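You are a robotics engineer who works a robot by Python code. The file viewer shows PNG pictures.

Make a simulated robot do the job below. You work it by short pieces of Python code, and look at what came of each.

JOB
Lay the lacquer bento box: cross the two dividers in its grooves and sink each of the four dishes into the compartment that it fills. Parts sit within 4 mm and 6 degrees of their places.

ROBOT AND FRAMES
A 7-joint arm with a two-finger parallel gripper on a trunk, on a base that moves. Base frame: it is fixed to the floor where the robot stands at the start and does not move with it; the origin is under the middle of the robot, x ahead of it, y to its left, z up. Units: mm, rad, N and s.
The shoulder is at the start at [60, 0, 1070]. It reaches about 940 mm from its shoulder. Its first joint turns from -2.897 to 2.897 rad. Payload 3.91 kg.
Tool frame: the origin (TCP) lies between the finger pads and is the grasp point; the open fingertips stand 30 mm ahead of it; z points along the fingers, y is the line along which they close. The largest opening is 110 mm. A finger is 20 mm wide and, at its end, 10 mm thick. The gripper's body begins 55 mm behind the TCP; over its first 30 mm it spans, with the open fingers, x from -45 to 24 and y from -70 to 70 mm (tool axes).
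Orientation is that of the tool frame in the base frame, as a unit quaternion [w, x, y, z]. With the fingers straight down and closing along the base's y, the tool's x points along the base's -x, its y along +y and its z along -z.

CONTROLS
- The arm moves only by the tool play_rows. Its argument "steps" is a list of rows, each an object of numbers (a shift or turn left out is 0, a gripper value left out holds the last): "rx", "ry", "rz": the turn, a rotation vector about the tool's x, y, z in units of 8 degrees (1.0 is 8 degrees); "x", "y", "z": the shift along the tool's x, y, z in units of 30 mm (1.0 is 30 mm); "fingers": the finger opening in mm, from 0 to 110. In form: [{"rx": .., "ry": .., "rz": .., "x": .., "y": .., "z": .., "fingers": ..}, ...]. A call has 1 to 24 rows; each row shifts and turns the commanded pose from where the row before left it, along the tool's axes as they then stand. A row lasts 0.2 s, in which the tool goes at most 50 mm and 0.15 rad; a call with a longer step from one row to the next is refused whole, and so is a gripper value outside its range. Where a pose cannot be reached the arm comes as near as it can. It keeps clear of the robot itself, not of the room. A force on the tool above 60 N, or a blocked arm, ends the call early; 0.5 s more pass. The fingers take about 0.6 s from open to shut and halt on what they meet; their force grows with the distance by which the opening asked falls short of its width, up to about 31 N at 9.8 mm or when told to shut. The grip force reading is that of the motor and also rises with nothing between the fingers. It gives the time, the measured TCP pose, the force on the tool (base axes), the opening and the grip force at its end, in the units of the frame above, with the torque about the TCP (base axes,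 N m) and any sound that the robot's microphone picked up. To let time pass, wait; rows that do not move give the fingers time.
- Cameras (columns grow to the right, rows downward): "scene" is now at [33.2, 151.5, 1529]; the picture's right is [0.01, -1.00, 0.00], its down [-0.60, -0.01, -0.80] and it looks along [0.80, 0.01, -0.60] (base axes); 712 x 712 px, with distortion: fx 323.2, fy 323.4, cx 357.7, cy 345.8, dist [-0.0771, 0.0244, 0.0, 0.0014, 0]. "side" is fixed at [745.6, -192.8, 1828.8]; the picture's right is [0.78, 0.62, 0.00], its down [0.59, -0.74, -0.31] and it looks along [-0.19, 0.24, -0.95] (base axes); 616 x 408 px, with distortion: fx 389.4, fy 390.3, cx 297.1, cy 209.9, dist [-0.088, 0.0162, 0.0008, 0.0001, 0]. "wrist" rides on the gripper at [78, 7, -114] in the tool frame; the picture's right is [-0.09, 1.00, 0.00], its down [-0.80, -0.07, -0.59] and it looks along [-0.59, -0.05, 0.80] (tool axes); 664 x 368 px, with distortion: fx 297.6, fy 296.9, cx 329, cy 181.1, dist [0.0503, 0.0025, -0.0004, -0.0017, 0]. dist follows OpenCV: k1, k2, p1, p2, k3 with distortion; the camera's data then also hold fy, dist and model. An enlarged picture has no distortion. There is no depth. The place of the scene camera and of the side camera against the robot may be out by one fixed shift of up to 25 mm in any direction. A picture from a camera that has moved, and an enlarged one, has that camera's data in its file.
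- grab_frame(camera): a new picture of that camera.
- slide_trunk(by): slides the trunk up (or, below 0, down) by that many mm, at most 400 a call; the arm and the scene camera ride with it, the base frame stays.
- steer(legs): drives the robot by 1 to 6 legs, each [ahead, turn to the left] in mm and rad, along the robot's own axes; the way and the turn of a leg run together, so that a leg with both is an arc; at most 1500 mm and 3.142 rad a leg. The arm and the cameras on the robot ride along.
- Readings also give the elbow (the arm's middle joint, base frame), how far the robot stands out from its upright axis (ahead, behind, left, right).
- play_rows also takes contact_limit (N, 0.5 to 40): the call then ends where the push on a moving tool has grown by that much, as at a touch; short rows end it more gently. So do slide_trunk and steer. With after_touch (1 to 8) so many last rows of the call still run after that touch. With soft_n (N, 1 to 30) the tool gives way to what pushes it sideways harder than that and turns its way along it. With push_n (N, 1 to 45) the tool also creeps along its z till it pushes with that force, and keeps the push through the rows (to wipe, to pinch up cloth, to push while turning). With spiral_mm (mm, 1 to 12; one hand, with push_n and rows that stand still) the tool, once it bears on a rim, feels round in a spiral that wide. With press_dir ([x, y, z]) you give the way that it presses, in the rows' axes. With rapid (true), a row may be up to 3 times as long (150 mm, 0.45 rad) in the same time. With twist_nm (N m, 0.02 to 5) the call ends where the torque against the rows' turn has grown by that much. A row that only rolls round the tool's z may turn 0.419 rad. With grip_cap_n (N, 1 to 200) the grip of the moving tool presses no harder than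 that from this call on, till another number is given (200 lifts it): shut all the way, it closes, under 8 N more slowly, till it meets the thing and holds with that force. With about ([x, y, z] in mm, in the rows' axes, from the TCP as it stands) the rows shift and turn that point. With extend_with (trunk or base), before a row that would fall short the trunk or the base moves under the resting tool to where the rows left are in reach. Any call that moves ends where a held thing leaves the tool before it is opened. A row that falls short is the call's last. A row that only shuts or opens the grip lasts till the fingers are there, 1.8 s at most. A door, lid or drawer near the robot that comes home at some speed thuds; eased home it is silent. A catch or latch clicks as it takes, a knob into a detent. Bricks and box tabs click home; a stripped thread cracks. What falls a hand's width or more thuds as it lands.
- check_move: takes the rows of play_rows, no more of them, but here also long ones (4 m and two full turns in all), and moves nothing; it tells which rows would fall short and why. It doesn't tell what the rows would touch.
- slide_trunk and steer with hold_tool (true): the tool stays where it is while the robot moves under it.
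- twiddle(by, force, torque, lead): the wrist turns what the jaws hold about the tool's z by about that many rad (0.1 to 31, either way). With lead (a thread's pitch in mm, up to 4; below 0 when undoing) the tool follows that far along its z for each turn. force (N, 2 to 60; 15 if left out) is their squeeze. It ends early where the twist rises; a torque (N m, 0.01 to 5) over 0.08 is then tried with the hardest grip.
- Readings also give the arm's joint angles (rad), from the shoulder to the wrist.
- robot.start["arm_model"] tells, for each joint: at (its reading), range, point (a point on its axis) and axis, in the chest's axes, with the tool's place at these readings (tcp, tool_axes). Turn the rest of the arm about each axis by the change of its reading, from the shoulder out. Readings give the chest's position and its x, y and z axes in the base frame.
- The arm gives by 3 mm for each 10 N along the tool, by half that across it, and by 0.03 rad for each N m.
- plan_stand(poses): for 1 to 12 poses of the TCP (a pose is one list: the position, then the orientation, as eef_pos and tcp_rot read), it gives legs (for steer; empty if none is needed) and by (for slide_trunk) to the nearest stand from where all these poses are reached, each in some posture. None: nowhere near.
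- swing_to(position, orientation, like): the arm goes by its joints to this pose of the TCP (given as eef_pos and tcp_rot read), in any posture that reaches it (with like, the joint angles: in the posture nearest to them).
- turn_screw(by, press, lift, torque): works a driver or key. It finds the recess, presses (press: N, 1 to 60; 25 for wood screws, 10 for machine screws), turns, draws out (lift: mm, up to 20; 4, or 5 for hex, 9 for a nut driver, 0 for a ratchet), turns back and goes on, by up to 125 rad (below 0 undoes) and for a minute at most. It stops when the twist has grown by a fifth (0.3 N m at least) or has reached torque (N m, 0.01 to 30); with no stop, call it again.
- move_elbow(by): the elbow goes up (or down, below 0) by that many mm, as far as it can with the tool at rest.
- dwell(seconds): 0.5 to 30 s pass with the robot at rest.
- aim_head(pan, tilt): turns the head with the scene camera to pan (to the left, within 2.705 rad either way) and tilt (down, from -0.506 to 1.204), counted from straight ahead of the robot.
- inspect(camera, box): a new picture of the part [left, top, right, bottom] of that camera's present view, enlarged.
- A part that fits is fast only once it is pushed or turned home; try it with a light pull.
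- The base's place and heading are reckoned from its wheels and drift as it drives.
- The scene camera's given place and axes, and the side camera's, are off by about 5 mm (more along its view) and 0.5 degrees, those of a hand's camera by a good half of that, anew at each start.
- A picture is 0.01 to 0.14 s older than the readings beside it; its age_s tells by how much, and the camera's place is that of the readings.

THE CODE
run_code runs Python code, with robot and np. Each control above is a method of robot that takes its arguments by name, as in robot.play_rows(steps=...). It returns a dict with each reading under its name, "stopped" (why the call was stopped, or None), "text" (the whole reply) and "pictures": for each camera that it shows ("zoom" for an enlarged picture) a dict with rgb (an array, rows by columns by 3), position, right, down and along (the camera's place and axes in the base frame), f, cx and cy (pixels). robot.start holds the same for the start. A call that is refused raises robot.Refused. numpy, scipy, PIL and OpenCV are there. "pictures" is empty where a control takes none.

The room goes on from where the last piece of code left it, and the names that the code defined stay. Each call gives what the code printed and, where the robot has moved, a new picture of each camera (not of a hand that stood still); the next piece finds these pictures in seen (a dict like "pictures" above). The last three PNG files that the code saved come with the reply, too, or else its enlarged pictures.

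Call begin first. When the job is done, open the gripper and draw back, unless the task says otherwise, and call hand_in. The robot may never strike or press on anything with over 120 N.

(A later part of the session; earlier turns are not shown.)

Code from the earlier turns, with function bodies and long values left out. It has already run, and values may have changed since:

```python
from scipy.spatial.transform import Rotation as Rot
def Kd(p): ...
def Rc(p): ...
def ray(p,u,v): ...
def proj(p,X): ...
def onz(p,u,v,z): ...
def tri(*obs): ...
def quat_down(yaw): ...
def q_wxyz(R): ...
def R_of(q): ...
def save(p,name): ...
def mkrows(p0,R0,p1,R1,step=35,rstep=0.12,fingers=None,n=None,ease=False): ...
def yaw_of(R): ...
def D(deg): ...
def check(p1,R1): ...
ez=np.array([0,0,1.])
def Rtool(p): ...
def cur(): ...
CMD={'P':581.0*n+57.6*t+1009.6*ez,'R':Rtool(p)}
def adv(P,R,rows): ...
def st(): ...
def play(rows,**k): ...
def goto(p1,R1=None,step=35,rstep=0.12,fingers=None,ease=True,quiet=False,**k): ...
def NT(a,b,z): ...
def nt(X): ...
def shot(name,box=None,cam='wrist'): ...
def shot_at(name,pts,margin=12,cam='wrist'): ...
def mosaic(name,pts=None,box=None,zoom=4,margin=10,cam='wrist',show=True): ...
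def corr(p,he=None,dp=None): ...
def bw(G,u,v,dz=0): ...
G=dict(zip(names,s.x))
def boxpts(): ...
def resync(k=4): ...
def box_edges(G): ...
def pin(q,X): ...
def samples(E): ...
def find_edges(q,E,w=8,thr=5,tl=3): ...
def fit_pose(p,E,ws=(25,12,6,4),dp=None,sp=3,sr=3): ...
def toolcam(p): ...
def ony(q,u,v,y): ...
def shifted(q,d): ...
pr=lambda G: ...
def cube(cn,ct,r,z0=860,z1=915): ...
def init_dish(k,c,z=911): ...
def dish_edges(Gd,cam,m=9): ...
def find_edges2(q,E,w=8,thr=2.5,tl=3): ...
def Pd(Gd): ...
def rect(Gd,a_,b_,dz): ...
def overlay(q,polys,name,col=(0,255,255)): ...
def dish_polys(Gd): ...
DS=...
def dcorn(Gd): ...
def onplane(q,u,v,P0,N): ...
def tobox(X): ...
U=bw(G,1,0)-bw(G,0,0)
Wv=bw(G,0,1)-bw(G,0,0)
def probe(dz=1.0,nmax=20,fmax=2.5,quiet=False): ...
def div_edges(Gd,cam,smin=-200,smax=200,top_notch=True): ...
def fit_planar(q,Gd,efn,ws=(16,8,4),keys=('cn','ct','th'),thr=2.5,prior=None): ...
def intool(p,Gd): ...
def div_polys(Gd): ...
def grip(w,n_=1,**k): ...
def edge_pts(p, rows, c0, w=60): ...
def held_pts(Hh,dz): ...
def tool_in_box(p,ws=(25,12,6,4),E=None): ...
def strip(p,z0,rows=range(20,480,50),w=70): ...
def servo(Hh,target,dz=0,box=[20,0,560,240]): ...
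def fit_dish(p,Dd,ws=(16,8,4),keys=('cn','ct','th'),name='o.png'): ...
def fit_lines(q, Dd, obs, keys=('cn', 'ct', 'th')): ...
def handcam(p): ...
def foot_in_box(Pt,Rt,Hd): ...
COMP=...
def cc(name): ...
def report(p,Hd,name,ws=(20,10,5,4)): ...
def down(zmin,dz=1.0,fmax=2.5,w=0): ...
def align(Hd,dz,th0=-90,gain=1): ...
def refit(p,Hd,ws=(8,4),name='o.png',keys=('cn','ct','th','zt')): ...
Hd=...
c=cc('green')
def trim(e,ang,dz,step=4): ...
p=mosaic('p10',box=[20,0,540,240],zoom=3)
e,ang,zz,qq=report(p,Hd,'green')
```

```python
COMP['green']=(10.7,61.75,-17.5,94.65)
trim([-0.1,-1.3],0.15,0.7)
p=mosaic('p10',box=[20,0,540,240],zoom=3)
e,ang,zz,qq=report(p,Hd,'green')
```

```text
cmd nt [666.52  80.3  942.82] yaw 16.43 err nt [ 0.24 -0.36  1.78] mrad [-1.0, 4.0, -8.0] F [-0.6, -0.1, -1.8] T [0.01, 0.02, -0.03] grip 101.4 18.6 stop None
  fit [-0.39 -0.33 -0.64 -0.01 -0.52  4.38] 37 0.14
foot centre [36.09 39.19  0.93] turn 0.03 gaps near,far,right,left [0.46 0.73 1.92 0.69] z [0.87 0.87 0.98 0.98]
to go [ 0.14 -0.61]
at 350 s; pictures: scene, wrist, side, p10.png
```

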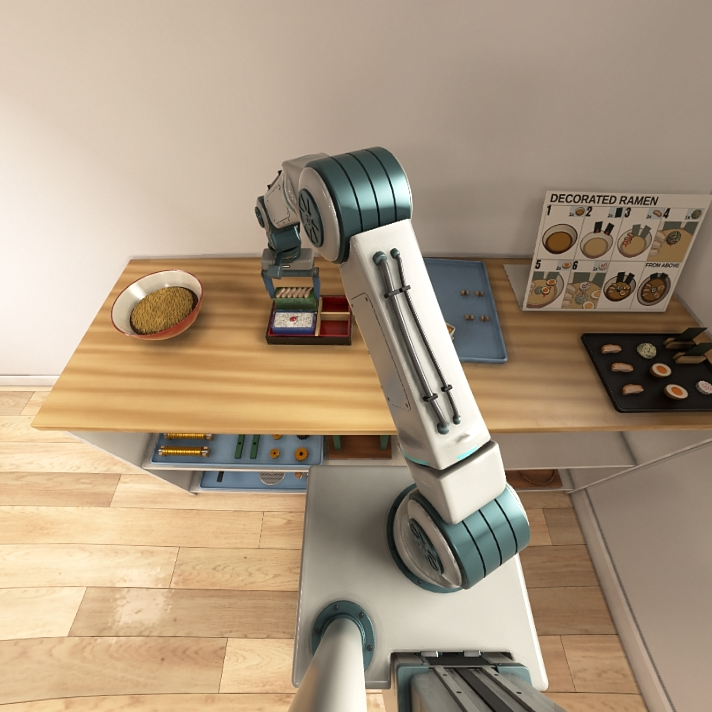

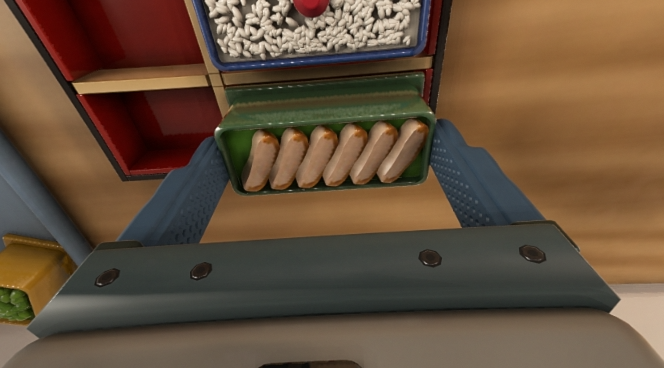

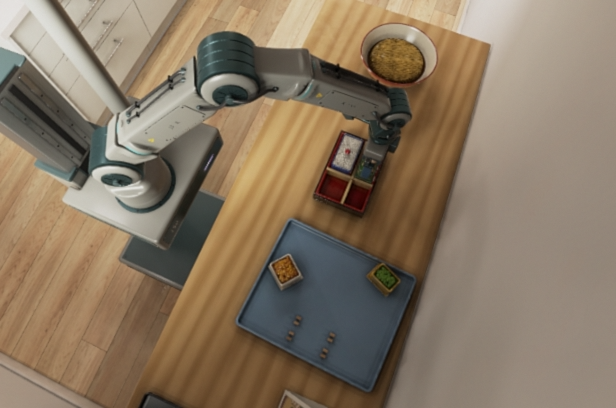

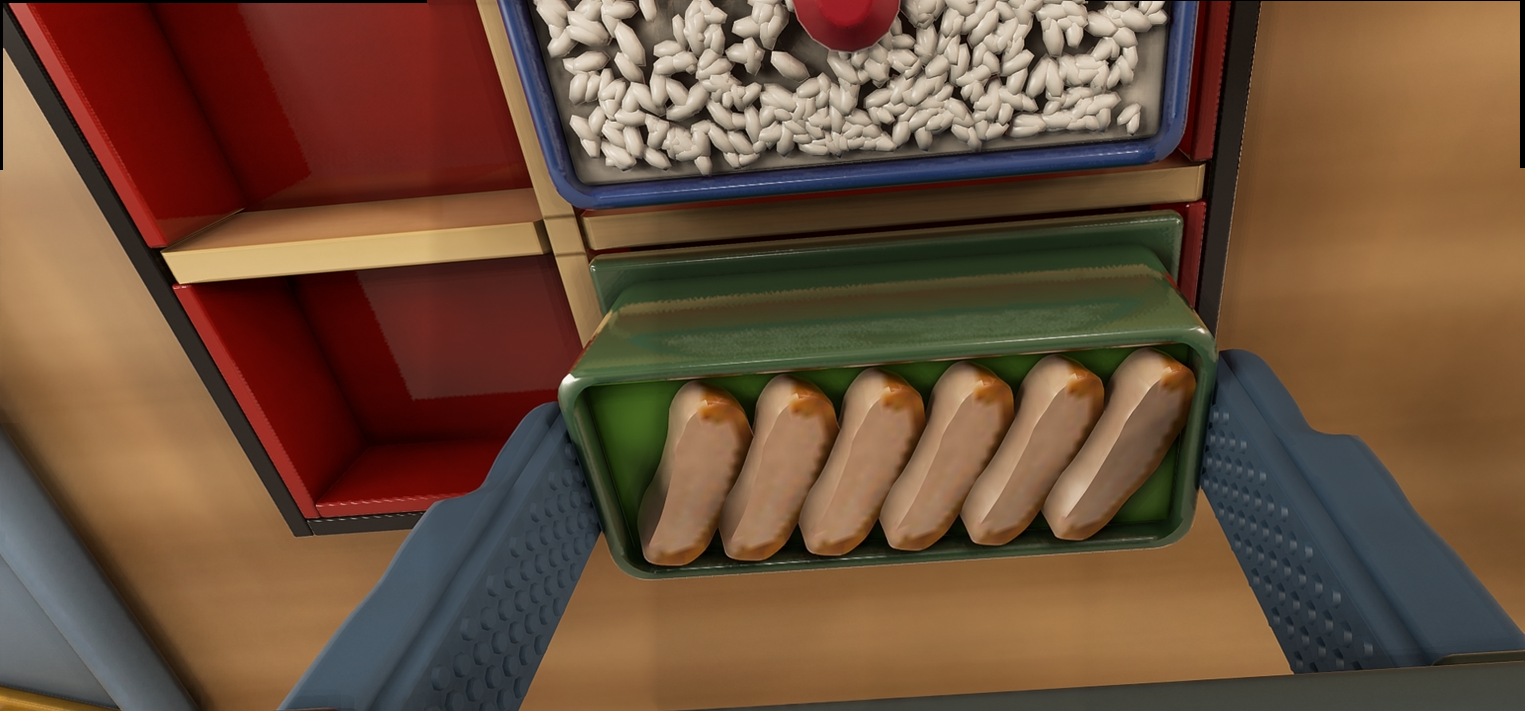

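```python
print(down(934,fmax=3,w=2.1))
p=mosaic('p10',box=[0,0,540,240],zoom=3)
e,ang,zz,qq=report(p,Hd,'green')
```

```text
941.8 944.0 [-0.2, 0.2, -0.2] [-0.01, 0.02, 0.02] 101.4 []
940.8 943.0 [-0.8, 0.6, -0.7] [-0.03, -0.03, 0.03] 101.4 []
939.8 942.1 [0.4, -0.5, 0.1] [0.0, 0.01, -0.01] 101.4 []
938.8 940.7 [0.3, 0.1, 0.4] [-0.05, 0.01, 0.01] 101.4 []
937.8 939.7 [-0.7, 0.2, -0.1] [0.01, -0.06, -0.03] 101.4 []
936.8 939.8 [0.4, 0.1, -0.6] [-0.04, 0.01, 0.01] 101.4 []
935.8 936.7 [0.0, -0.7, -0.5] [-0.04, 0.01, 0.03] 101.4 []
934.8 937.5 [-0.1, 0.0, -0.5] [0.04, -0.01, 0.02] 101.4 []
False
  fit [-0.8   0.35  1.24  0.31 -0.46 -0.7 ] 40 0.12
foot centre [35.76 39.75 -6.57] turn -0.29 gaps near,far,right,left [-0.12  0.82  2.37  0.02] z [-6.62 -6.62 -6.53 -6.52]
to go [ 0.47 -1.18]
at 359 s; pictures: scene, wrist, side, p10.png
```

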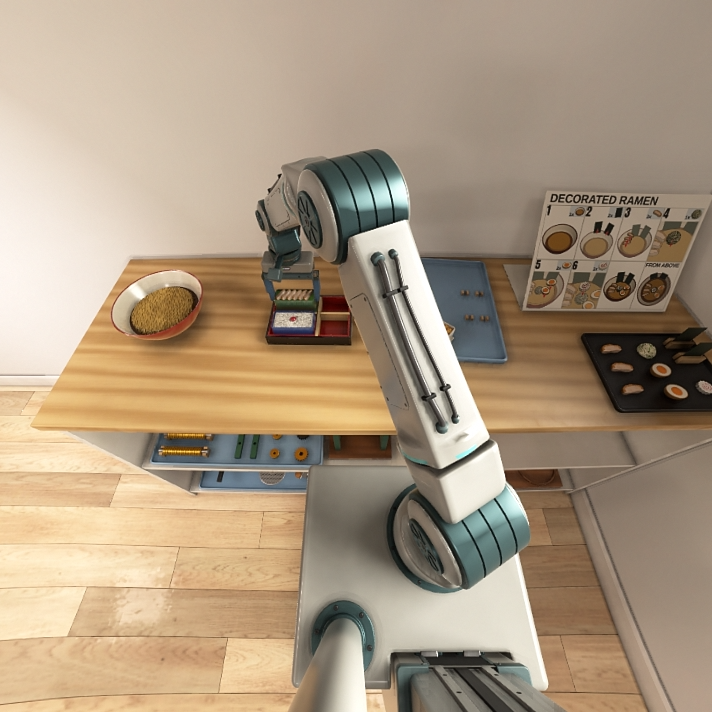

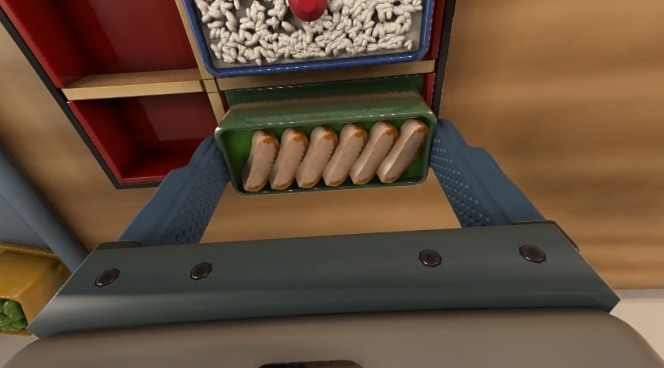

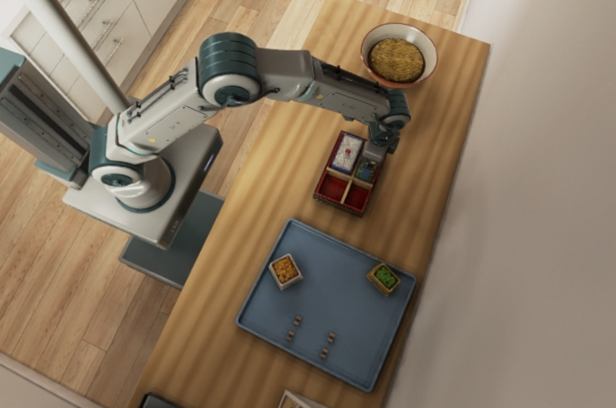

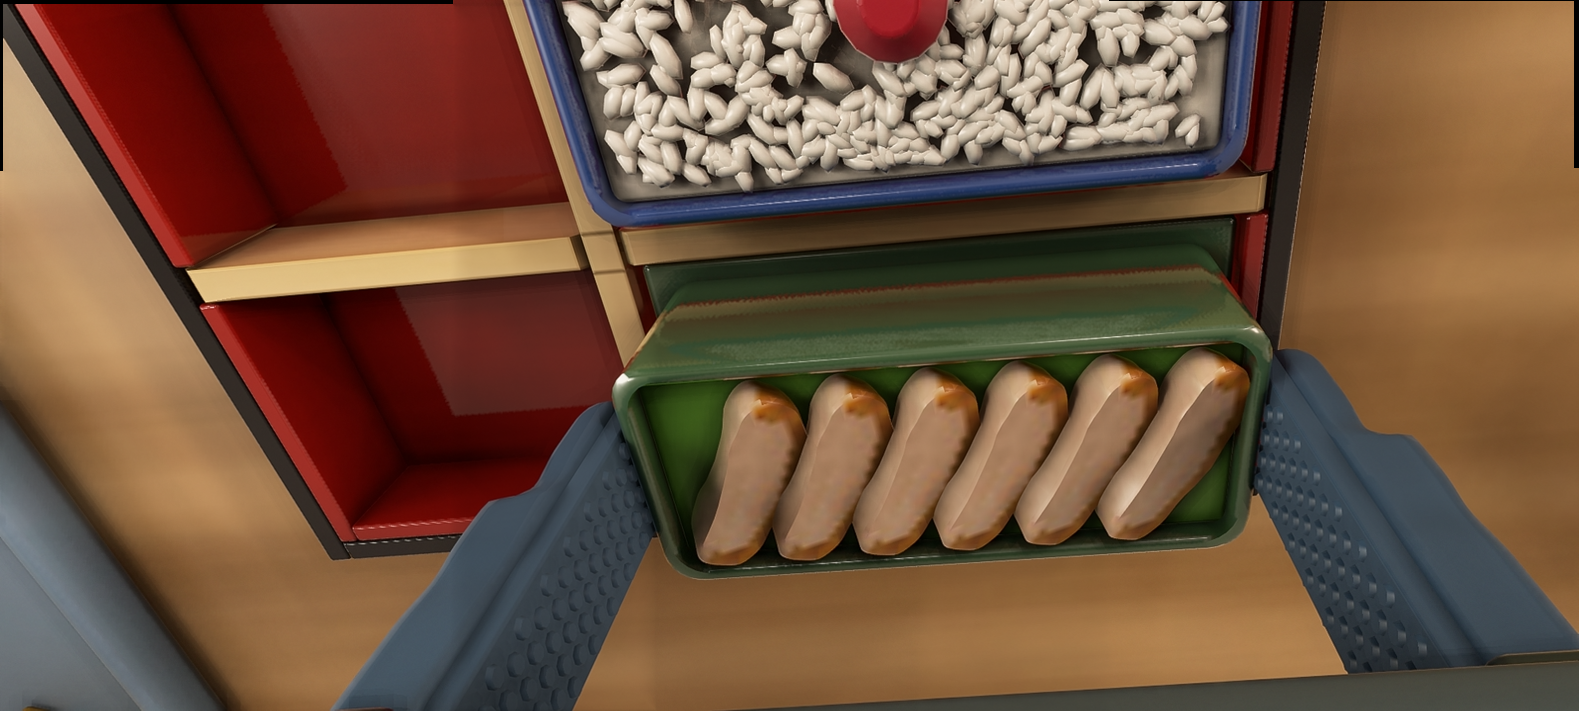

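```python
trim([0.3,-0.7],0,1)
print(down(919,dz=2,fmax=4,w=2.1) or down(911,dz=1,fmax=3.5,w=2.1))
p=mosaic('p10',box=[0,0,540,240],zoom=3)
e,ang,zz,qq=report(p,Hd,'green')
```

```text
cmd nt [666.82  79.61 933.82] yaw 16.43 err nt [1.51 1.14 1.38] mrad [-1.0, 4.0, -10.0] F [-0.3, -0.9, -1.7] T [-0.04, 0.02, -0.02] grip 101.4 18.3 stop None
931.8 935.2 [-0.5, 0.9, -0.4] [-0.02, 0.0, 0.0] 101.4 []
929.8 933.6 [0.1, 0.7, -0.4] [0.03, 0.0, -0.01] 101.4 []
927.8 929.4 [0.3, -0.6, 0.1] [0.0, -0.01, 0.02] 101.4 []
925.8 926.7 [0.6, -0.1, 0.2] [0.01, 0.03, -0.01] 101.4 []
923.8 926.3 [-0.4, 0.5, -0.3] [-0.02, 0.0, -0.01] 101.4 []
921.8 924.1 [0.9, -0.2, -0.2] [-0.02, -0.04, -0.02] 101.4 []
919.8 922.2 [0.2, 0.1, -0.5] [0.03, 0.06, 0.0] 101.4 []
918.8 922.0 [-0.5, -0.5, 0.1] [-0.03, 0.01, 0.0] 101.4 []
917.8 919.8 [0.6, 0.3, -0.2] [-0.02, 0.0, 0.02] 101.4 []
916.8 919.3 [0.3, -0.6, 0.4] [0.0, -0.01, -0.01] 101.4 []
915.8 920.0 [2.3, 0.3, 5.0] [-0.08, 0.02, 0.03] 101.4 []
True
  fit [-0.78  2.05  0.45 -0.44  0.37 -2.42] 45 0.22
foot centre [ 36.52  38.35 -24.54] turn -0.34 gaps near,far,right,left [0.6  0.   0.95 1.39] z [-24.64 -24.37 -24.43 -24.7 ]
to go [-0.3   0.22]
at 372 s; pictures: scene, wrist, side, p10.png
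```

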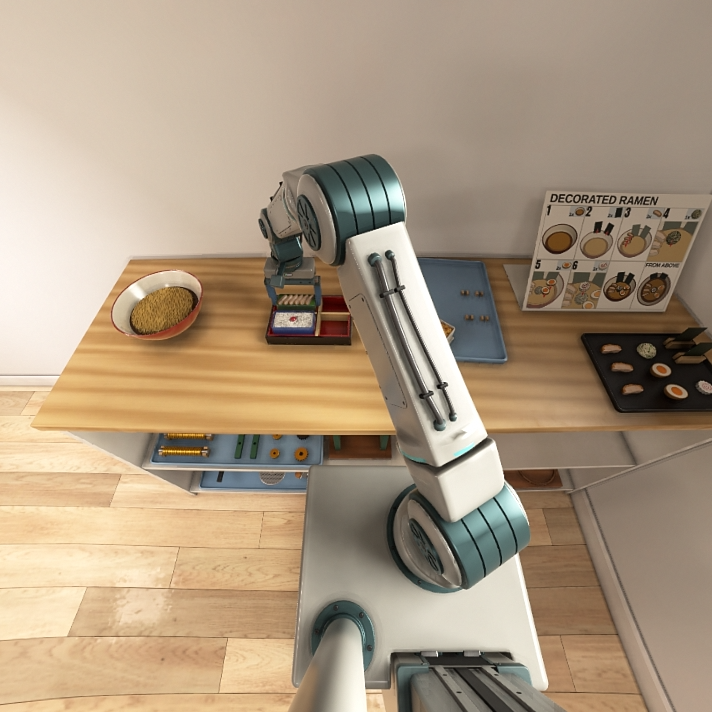

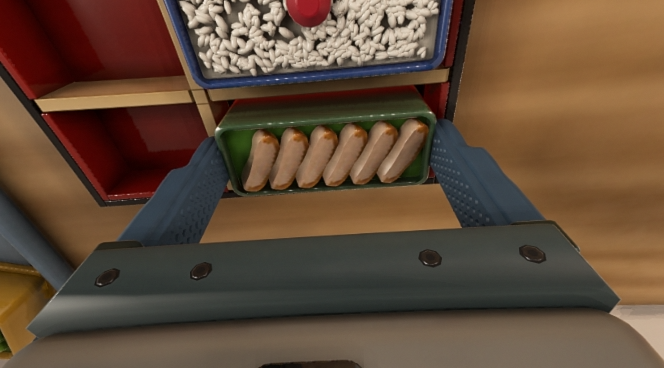

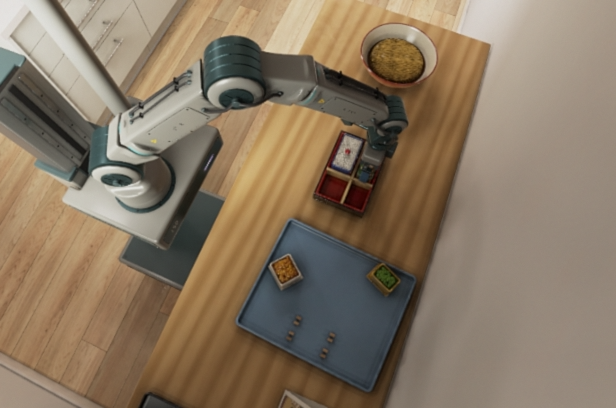

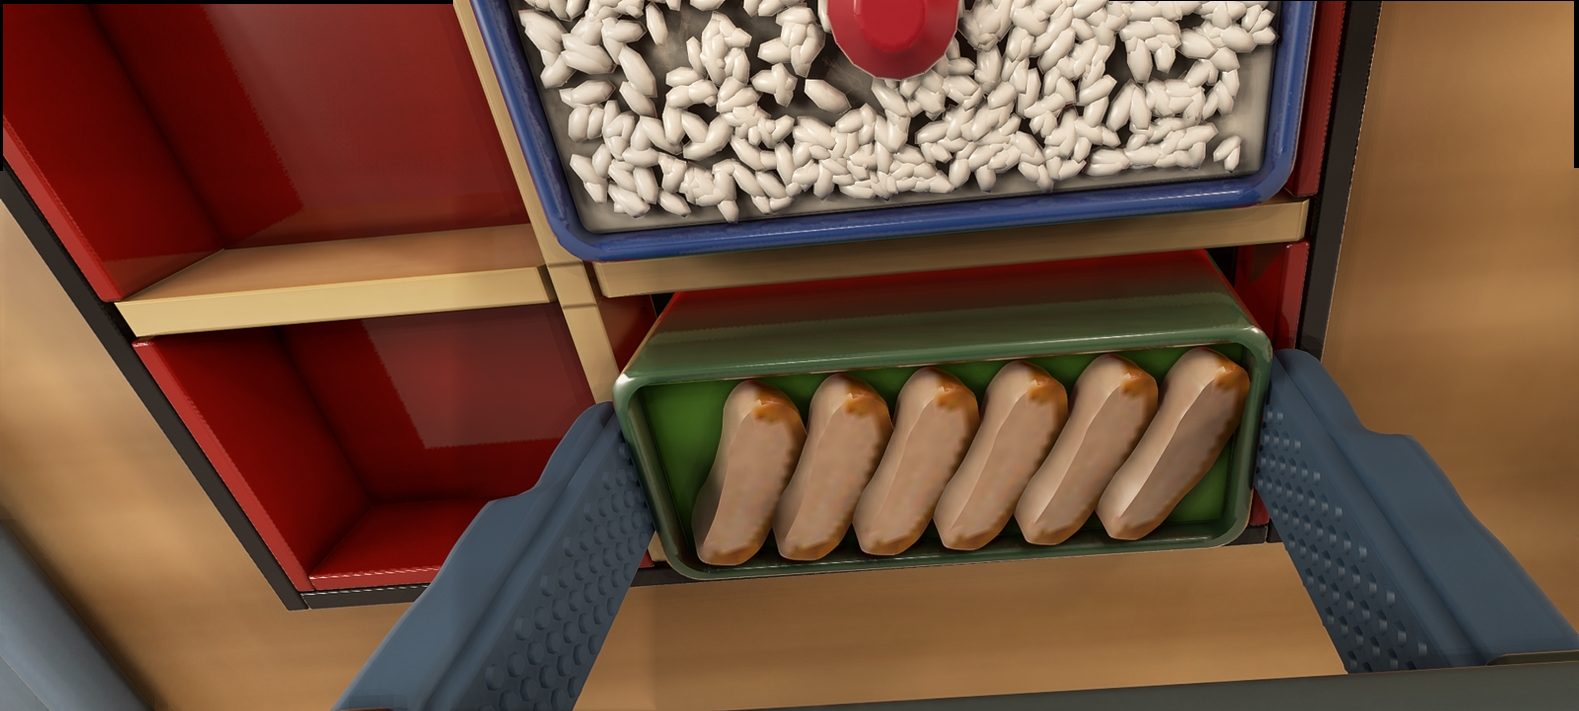

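```python
goto(CMD['P']+1.0*ez,ease=False)
grip(110)
goto(CMD['P']+25*ez,step=5)
goto(CMD['P']+60*ez,step=15,quiet=True)
Dd=dict(DS['white'],BL=30.7,BW=27.7,FL=34.85,FW=31.9,H=42)
goto(bw(Dd,0,0,95),D(15.6+Dd['th']),fingers=76,quiet=True)
goto(bw(Dd,0,0,36),step=10)
p=mosaic('k7',box=[230,10,430,220],zoom=4)
```

```text
cmd nt [666.82  79.61 916.82] yaw 16.43 err nt [-0.97 -1.07  3.18] mrad [4.0, 3.0, -10.0] F [0.3, -0.9, 0.8] T [0.09, -0.04, -0.01] grip 101.4 18.5 stop None
cmd nt [666.82  79.61 916.82] yaw 16.43 err nt [-0.8  -0.81  2.98] mrad [4.0, 3.0, -10.0] F [0.3, 0.2, -0.3] T [-0.02, 0.01, -0.02] grip 109.9 0.0 stop None
cmd nt [666.82  79.61 941.82] yaw 16.43 err nt [ 0.99 -0.37  2.28] mrad [4.0, 3.0, -10.0] F [-0.1, -0.2, -0.5] T [0.02, 0.02, 0.03] grip 109.9 0.0 stop None
cmd nt [ 575.13 -275.78  943.62] yaw -22.50 err nt [-2.86 -0.18  3.48] mrad [-4.0, -1.0, -4.0] F [0.3, -0.2, -1.2] T [0.01, 0.04, 0.04] grip 76.0 0.0 stop None
at 383 s; pictures: scene, wrist, side, k7.png
```

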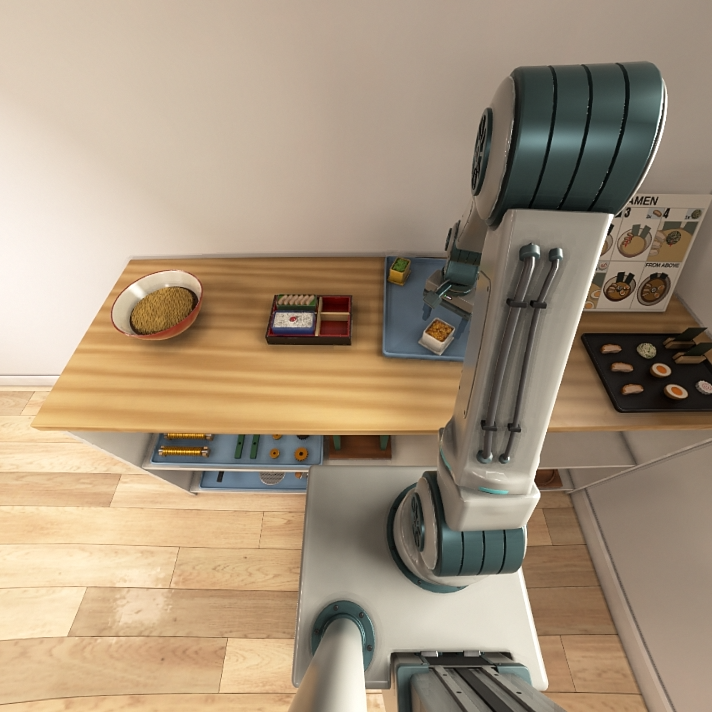

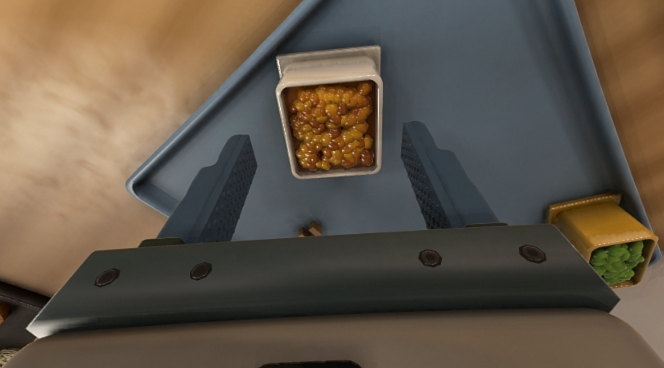

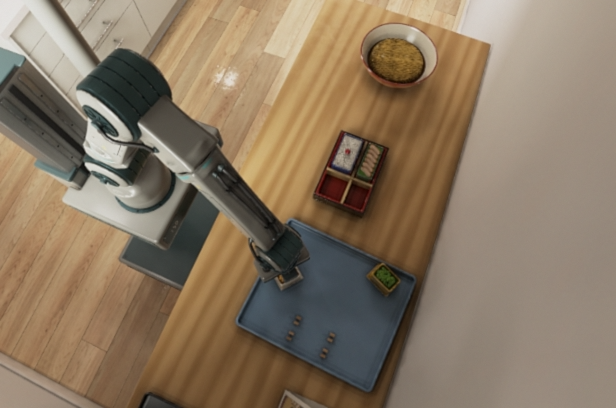

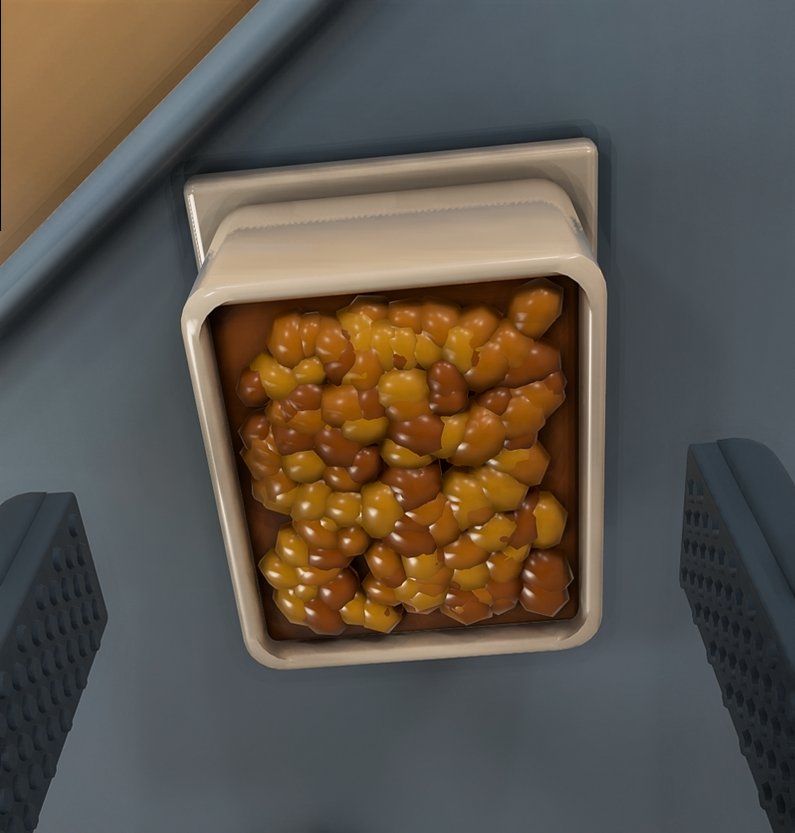

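```python
Hd=dict(Dd,cn=0,ct=0,zt=-38,th=0)
Hd=fit_lines(handcam(p),Hd,[('f','-L',210,174),('f','-L',575,138),('t','+L',290,670),('t','+L',565,650),('t','-W',184,345),('t','-W',243,635),('t','+W',607,310),('t','+W',602,615),('F','-W',190,230),('F','+W',598,200)],keys=('cn','ct','th','zt'))
align(Hd,-Hd['zt']-11.5,th0=0)
p=mosaic('k8',box=[230,10,430,220],zoom=4,show=False)
Hd=refit(p,dict(Hd,cn=0,ct=0.45,th=0.2,zt=-11.5),ws=(20,10,5,4))
```

```text
{'cn': 1.53, 'ct': 3.74, 'zt': -38.73, 'th': 0.47, 'BL': 30.7, 'BW': 27.7, 'FL': 34.85, 'FW': 31.9, 'H': 42.0}
[ 0.6  0.  -0.5 -0.3  1.3  0.4 -0.6 -0.1 -1.  -0. ]
cmd nt [ 578.36 -274.14  916.4 ] yaw -22.22 err nt [-2.18  0.31  1.7 ] mrad [-2.0, -2.0, -9.0] F [-0.2, 0.2, 0.8] T [-0.02, -0.02, 0.02] grip 76.0 0.1 stop None
{'cn': -0.72, 'ct': 0.45, 'zt': -9.58, 'th': 0.37, 'BL': 30.7, 'BW': 27.7, 'FL': 34.85, 'FW': 31.9, 'H': 42.0}
36 0.3748266571981011
at 385 s; pictures: scene, wrist, side, o.png
```

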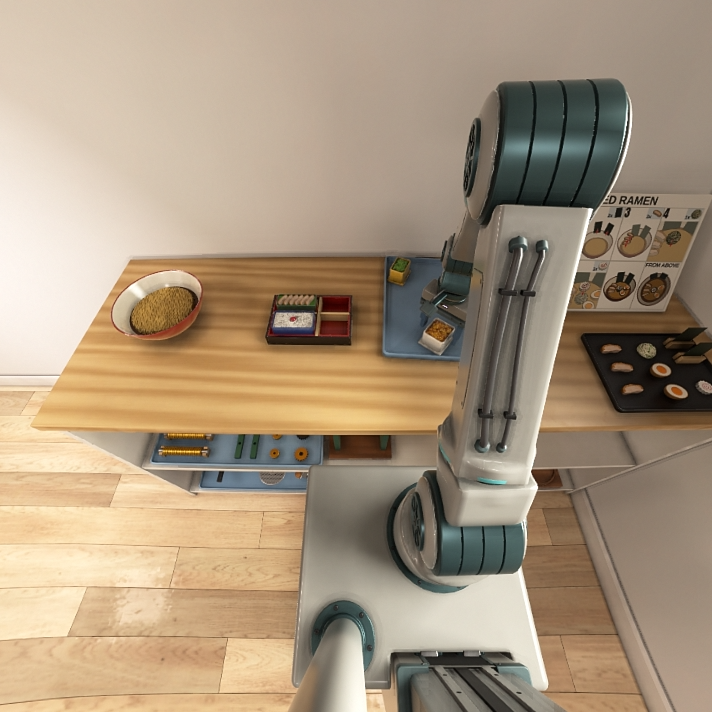

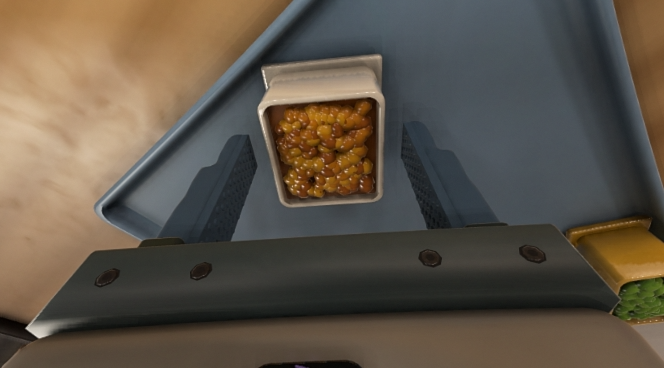

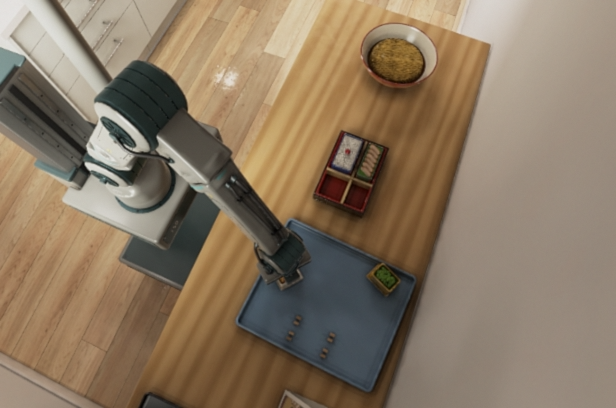

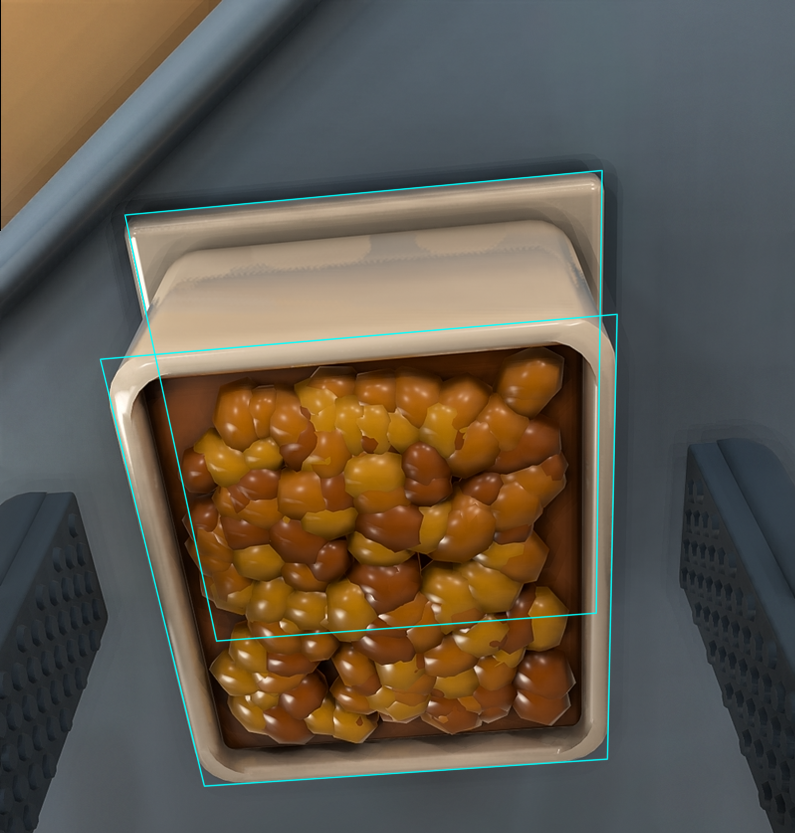

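```python
goto(CMD['P']+1.5*ez,ease=False)
grip(60);grip(44,grip_cap_n=20)
goto(CMD['P']+12*ez,step=3)
print(robot.dwell(seconds=1)['force'])
goto(CMD['P']+70*ez,step=10)
p=mosaic('h5',box=[230,30,430,220],zoom=5,show=False)
Hd=refit(p,dict(Hd,zt=-11),ws=(16,8,4))
```

```text
cmd nt [ 578.36 -274.14  917.9 ] yaw -22.22 err nt [-2.01  0.16  0.9 ] mrad [-2.0, -2.0, -9.0] F [0.5, 0.4, -0.1] T [0.04, -0.05, -0.02] grip 76.0 0.0 stop None
cmd nt [ 578.36 -274.14  917.9 ] yaw -22.22 err nt [-4.37 -0.12  1.4 ] mrad [-4.0, -1.0, -9.0] F [0.0, -0.7, 0.2] T [0.01, -0.02, 0.0] grip 60.2 0.0 stop None
cmd nt [ 578.36 -274.14  917.9 ] yaw -22.22 err nt [-4.29 -0.56  1.4 ] mrad [-4.0, -1.0, -9.0] F [0.4, -0.7, 0.2] T [0.0, 0.0, -0.02] grip 55.3 19.3 stop None
cmd nt [ 578.36 -274.14  929.9 ] yaw -22.22 err nt [-3.07  1.18  0.8 ] mrad [-4.0, -1.0, -9.0] F [-0.1, -0.3, -1.2] T [0.0, 0.03, 0.03] grip 55.3 18.6 stop None
[0.4, 0.2, -2.6]
cmd nt [ 578.36 -274.14  999.9 ] yaw -22.22 err nt [-1.4  -0.64  2.4 ] mrad [-4.0, -1.0, -9.0] F [-0.2, 0.1, -1.2] T [-0.02, 0.03, -0.04] grip 55.3 18.7 stop None
{'cn': -0.1, 'ct': 0.48, 'zt': -11.06, 'th': 0.32, 'BL': 30.7, 'BW': 27.7, 'FL': 34.85, 'FW': 31.9, 'H': 42.0}
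33 0.42210420871364474
at 394 s; pictures: scene, wrist, side, o.png
```

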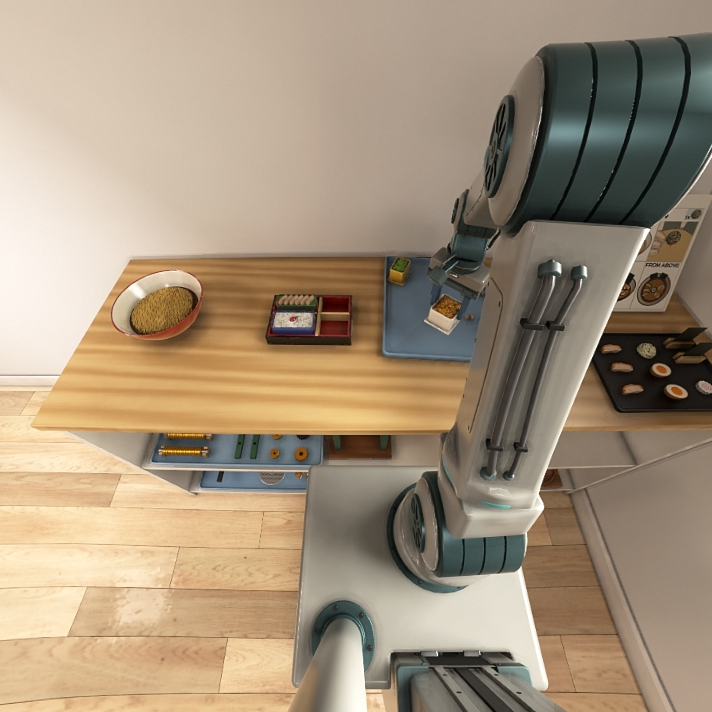

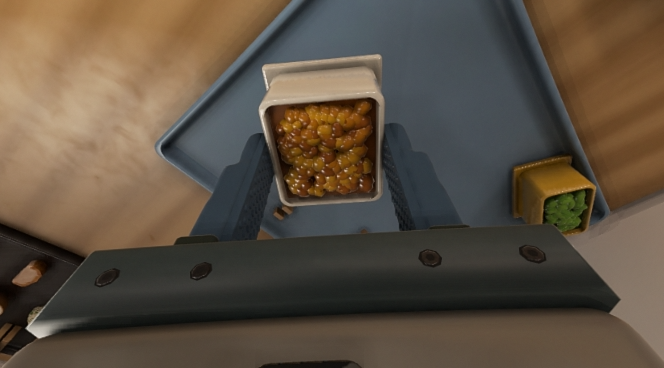

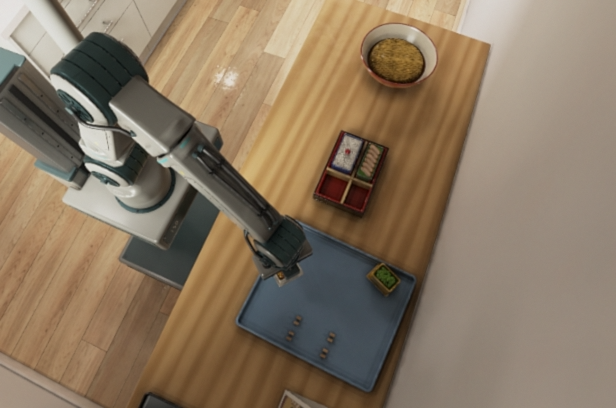

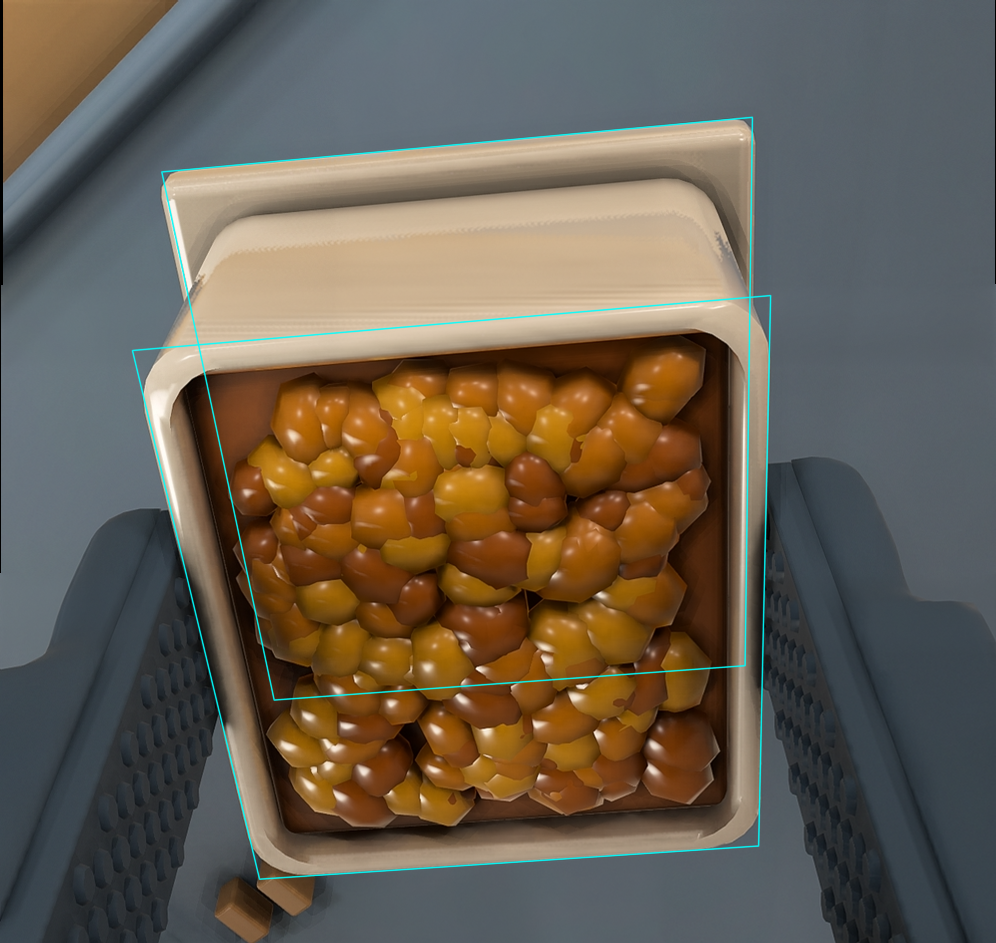

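```python
COMP['white']=(-61.75,4.9,-94.65,-23.6);COMP['yellow']=(10.9,61.75,-94.65,-23.6)
c=cc('white')
goto(bw(G,*c,110),D(-73.9),step=20,rstep=0.06,quiet=True)
goto(bw(G,*c,76),step=8)
p=mosaic('p11',box=[200,0,560,240],zoom=3)
e,ang,zz,qq=report(p,Hd,'white')
```

```text
cmd nt [602.16 -18.54 966.02] yaw -73.90 err nt [-0.14 -0.25  1.68] mrad [3.0, 0.0, -0.0] F [-0.1, 0.4, -2.4] T [-0.05, -0.01, 0.01] grip 55.3 18.9 stop None
  fit [-0.3  -0.69  0.07  0.42 -0.25 -0.74] 39 0.25
foot centre [-29.87 -58.03  22.93] turn 0.23 gaps near,far,right,left [-0.16  2.73  1.64 -0.55] z [23.   23.03 22.86 22.83]
to go [ 1.45 -1.1 ]
at 400 s; pictures: scene, wrist, side, p11.png
```

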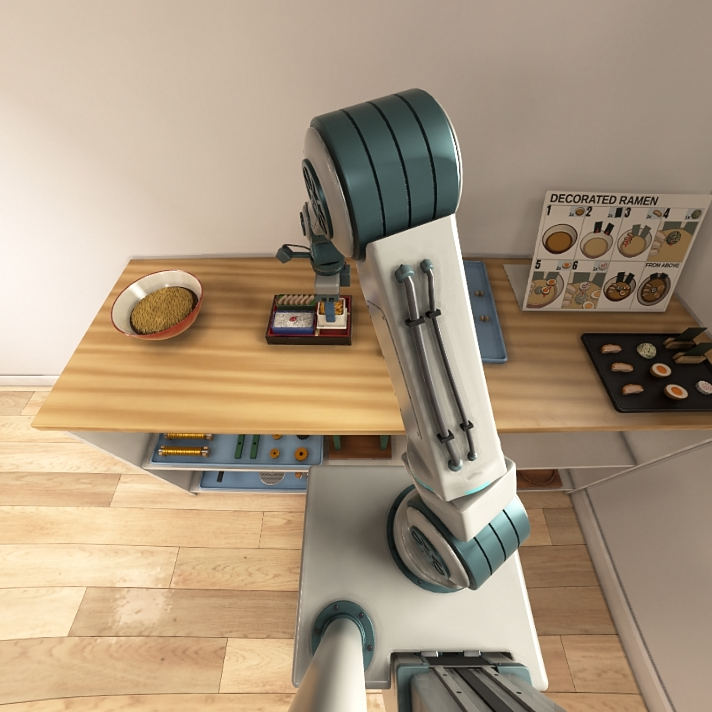

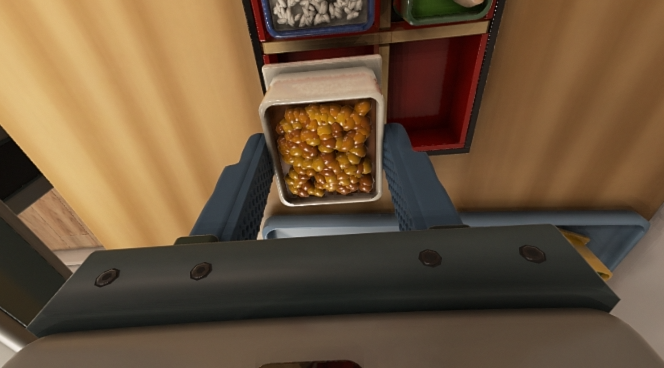

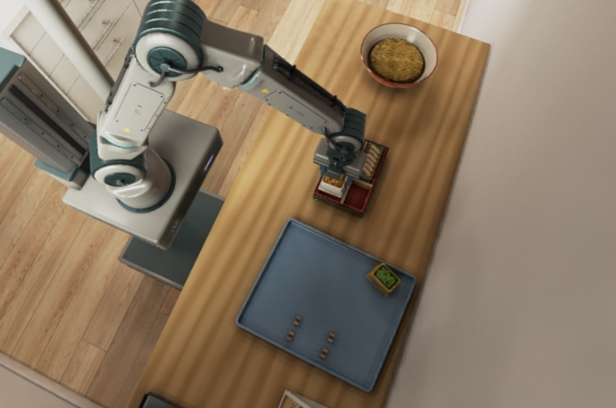

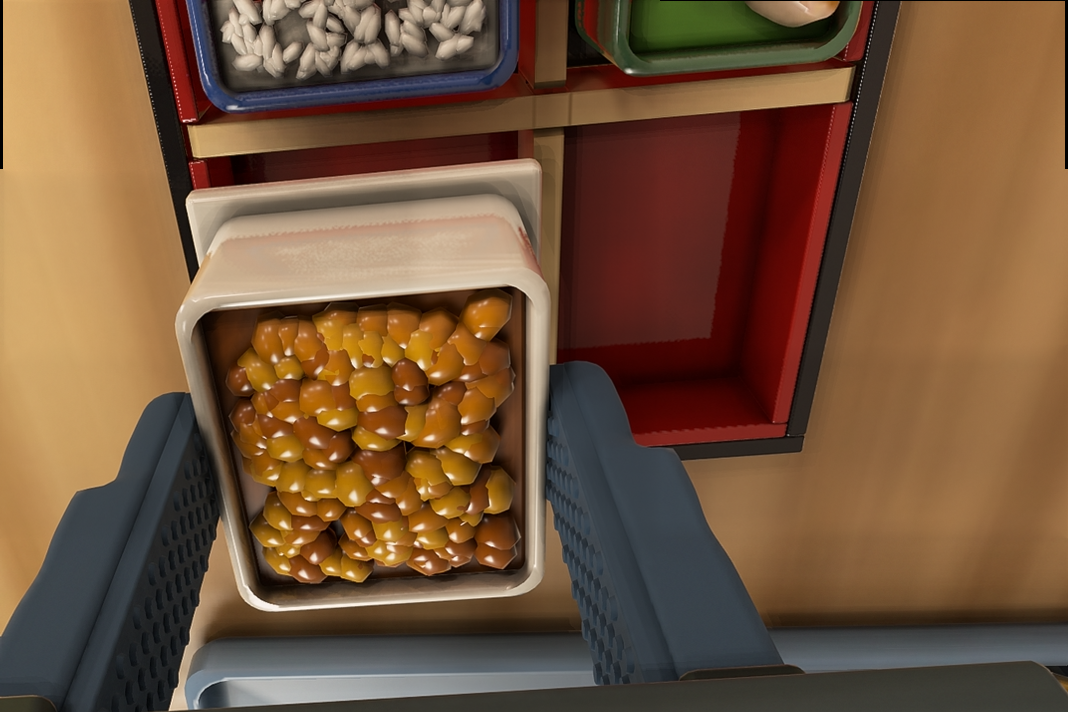

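```python
for uv in [(200,158),(400,141),(700,114),(845,102),(533,145),(564,145),(559,340)]: print(uv,tobox(onz(qq,*uv,G['zt']-1)))
trim(e*0.85,ang*.5,19.5)
p=mosaic('p12',box=[200,0,560,240],zoom=3)
e,ang,zz,qq=report(p,Hd,'white')
```

```text
(200, 158) [-63.32 -23.4   -1.  ]
(400, 141) [-22.68 -23.61  -1.  ]
(700, 114) [ 36.69 -23.65  -1.  ]
(845, 102) [ 64.74 -23.86  -1.  ]
(533, 145) [  3.92 -26.63  -1.  ]
(564, 145) [ 10.13 -27.15  -1.  ]
(559, 340) [ 10.41 -69.21  -1.  ]
cmd nt [603.4  -19.46 946.52] yaw -74.01 err nt [-1.25  0.74  1.88] mrad [3.0, 0.0, 2.0] F [0.6, -0.4, -1.9] T [0.02, 0.0, -0.02] grip 55.3 19.5 stop None
  fit [ 0.44  0.47 -0.16 -0.2  -0.27 -1.68] 39 0.18
foot centre [-28.44 -59.41   4.31] turn 0.18 gaps near,far,right,left [1.3  1.33 0.29 0.86] z [4.29 4.41 4.34 4.22]
to go [0.01 0.28]
at 402 s; pictures: scene, wrist, side, p12.png
```

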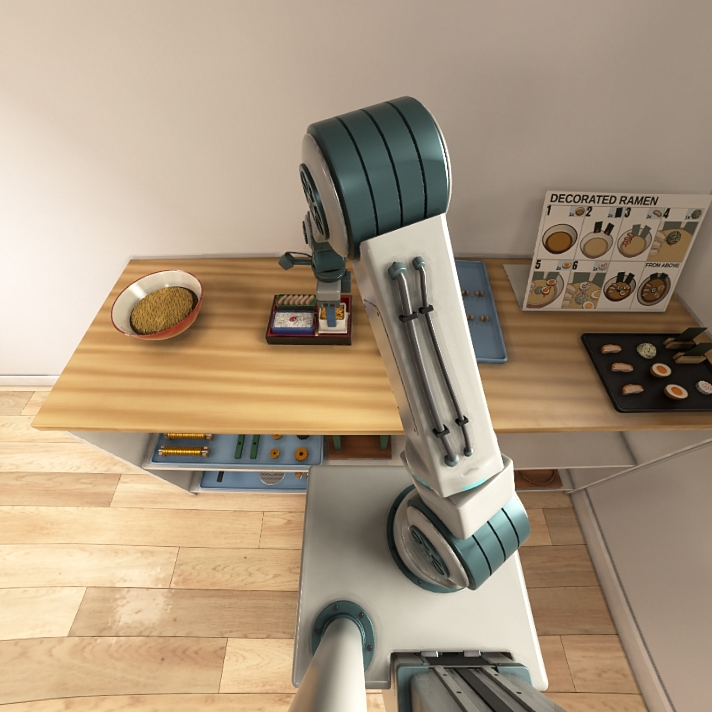

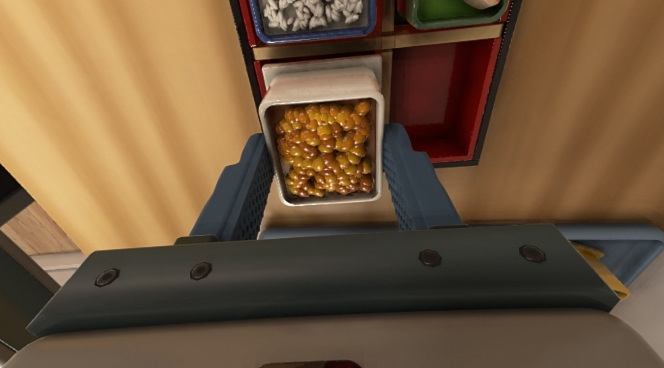

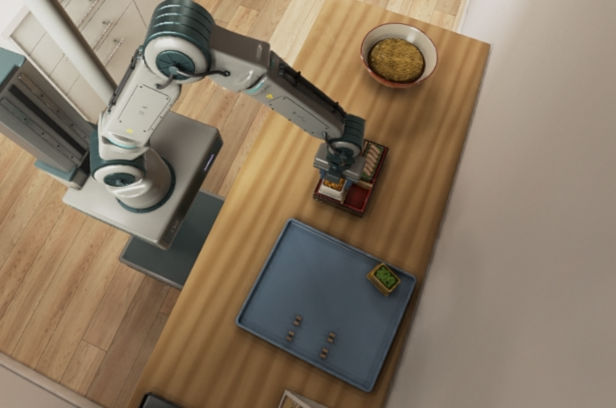

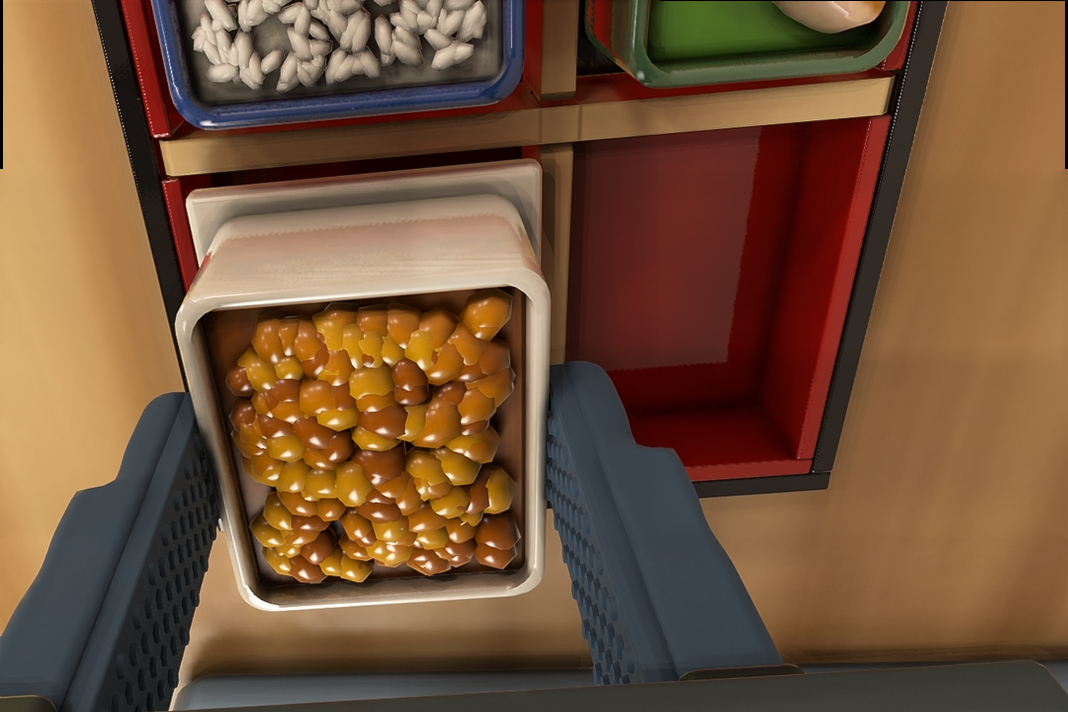

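```python
COMP['white']=(-61.75,4.15,-94.65,-23.6);COMP['yellow']=(10.3,61.75,-94.65,-23.7)
trim([-0.3,0.25],0,2)
print(down(935,fmax=3,w=1.8))
p=mosaic('p12',box=[200,0,560,240],zoom=3)
e,ang,zz,qq=report(p,Hd,'white')
```

```text
cmd nt [603.1  -19.21 944.52] yaw -74.01 err nt [-1.56 -0.58  1.88] mrad [3.0, 0.0, 2.0] F [0.1, -1.1, -1.4] T [-0.02, 0.01, 0.0] grip 55.3 18.8 stop None
943.5 946.1 [0.6, -0.8, 0.5] [0.01, 0.02, -0.02] 55.3 []
942.5 944.5 [1.0, 0.9, 0.2] [0.02, -0.01, 0.0] 55.3 []
941.5 943.2 [0.4, 0.6, 0.3] [0.0, 0.04, -0.01] 55.3 []
940.5 942.1 [-0.0, 0.3, 0.0] [0.0, -0.03, 0.03] 55.3 []
939.5 941.6 [-0.7, 0.2, -0.3] [-0.01, 0.0, -0.01] 55.3 []
938.5 940.7 [-0.7, 0.7, -0.6] [-0.02, 0.0, 0.02] 55.3 []
937.5 939.0 [-0.2, 0.1, 0.0] [-0.01, -0.01, 0.0] 55.3 []
936.5 937.4 [0.6, 0.4, -0.2] [0.0, -0.03, -0.02] 55.3 []
935.5 938.2 [0.6, -0.2, 0.2] [0.01, 0.01, 0.05] 55.3 []
False
  fit [ 0.2   0.7   0.4  -0.52 -0.1  -0.44] 38 0.18
foot centre [-29.1  -59.24  -6.86] turn 0.18 gaps near,far,right,left [0.64 1.24 0.46 0.7 ] z [-6.9  -6.83 -6.83 -6.9 ]
to go [0.3  0.12]
at 412 s; pictures: scene, wrist, side, p12.png
```

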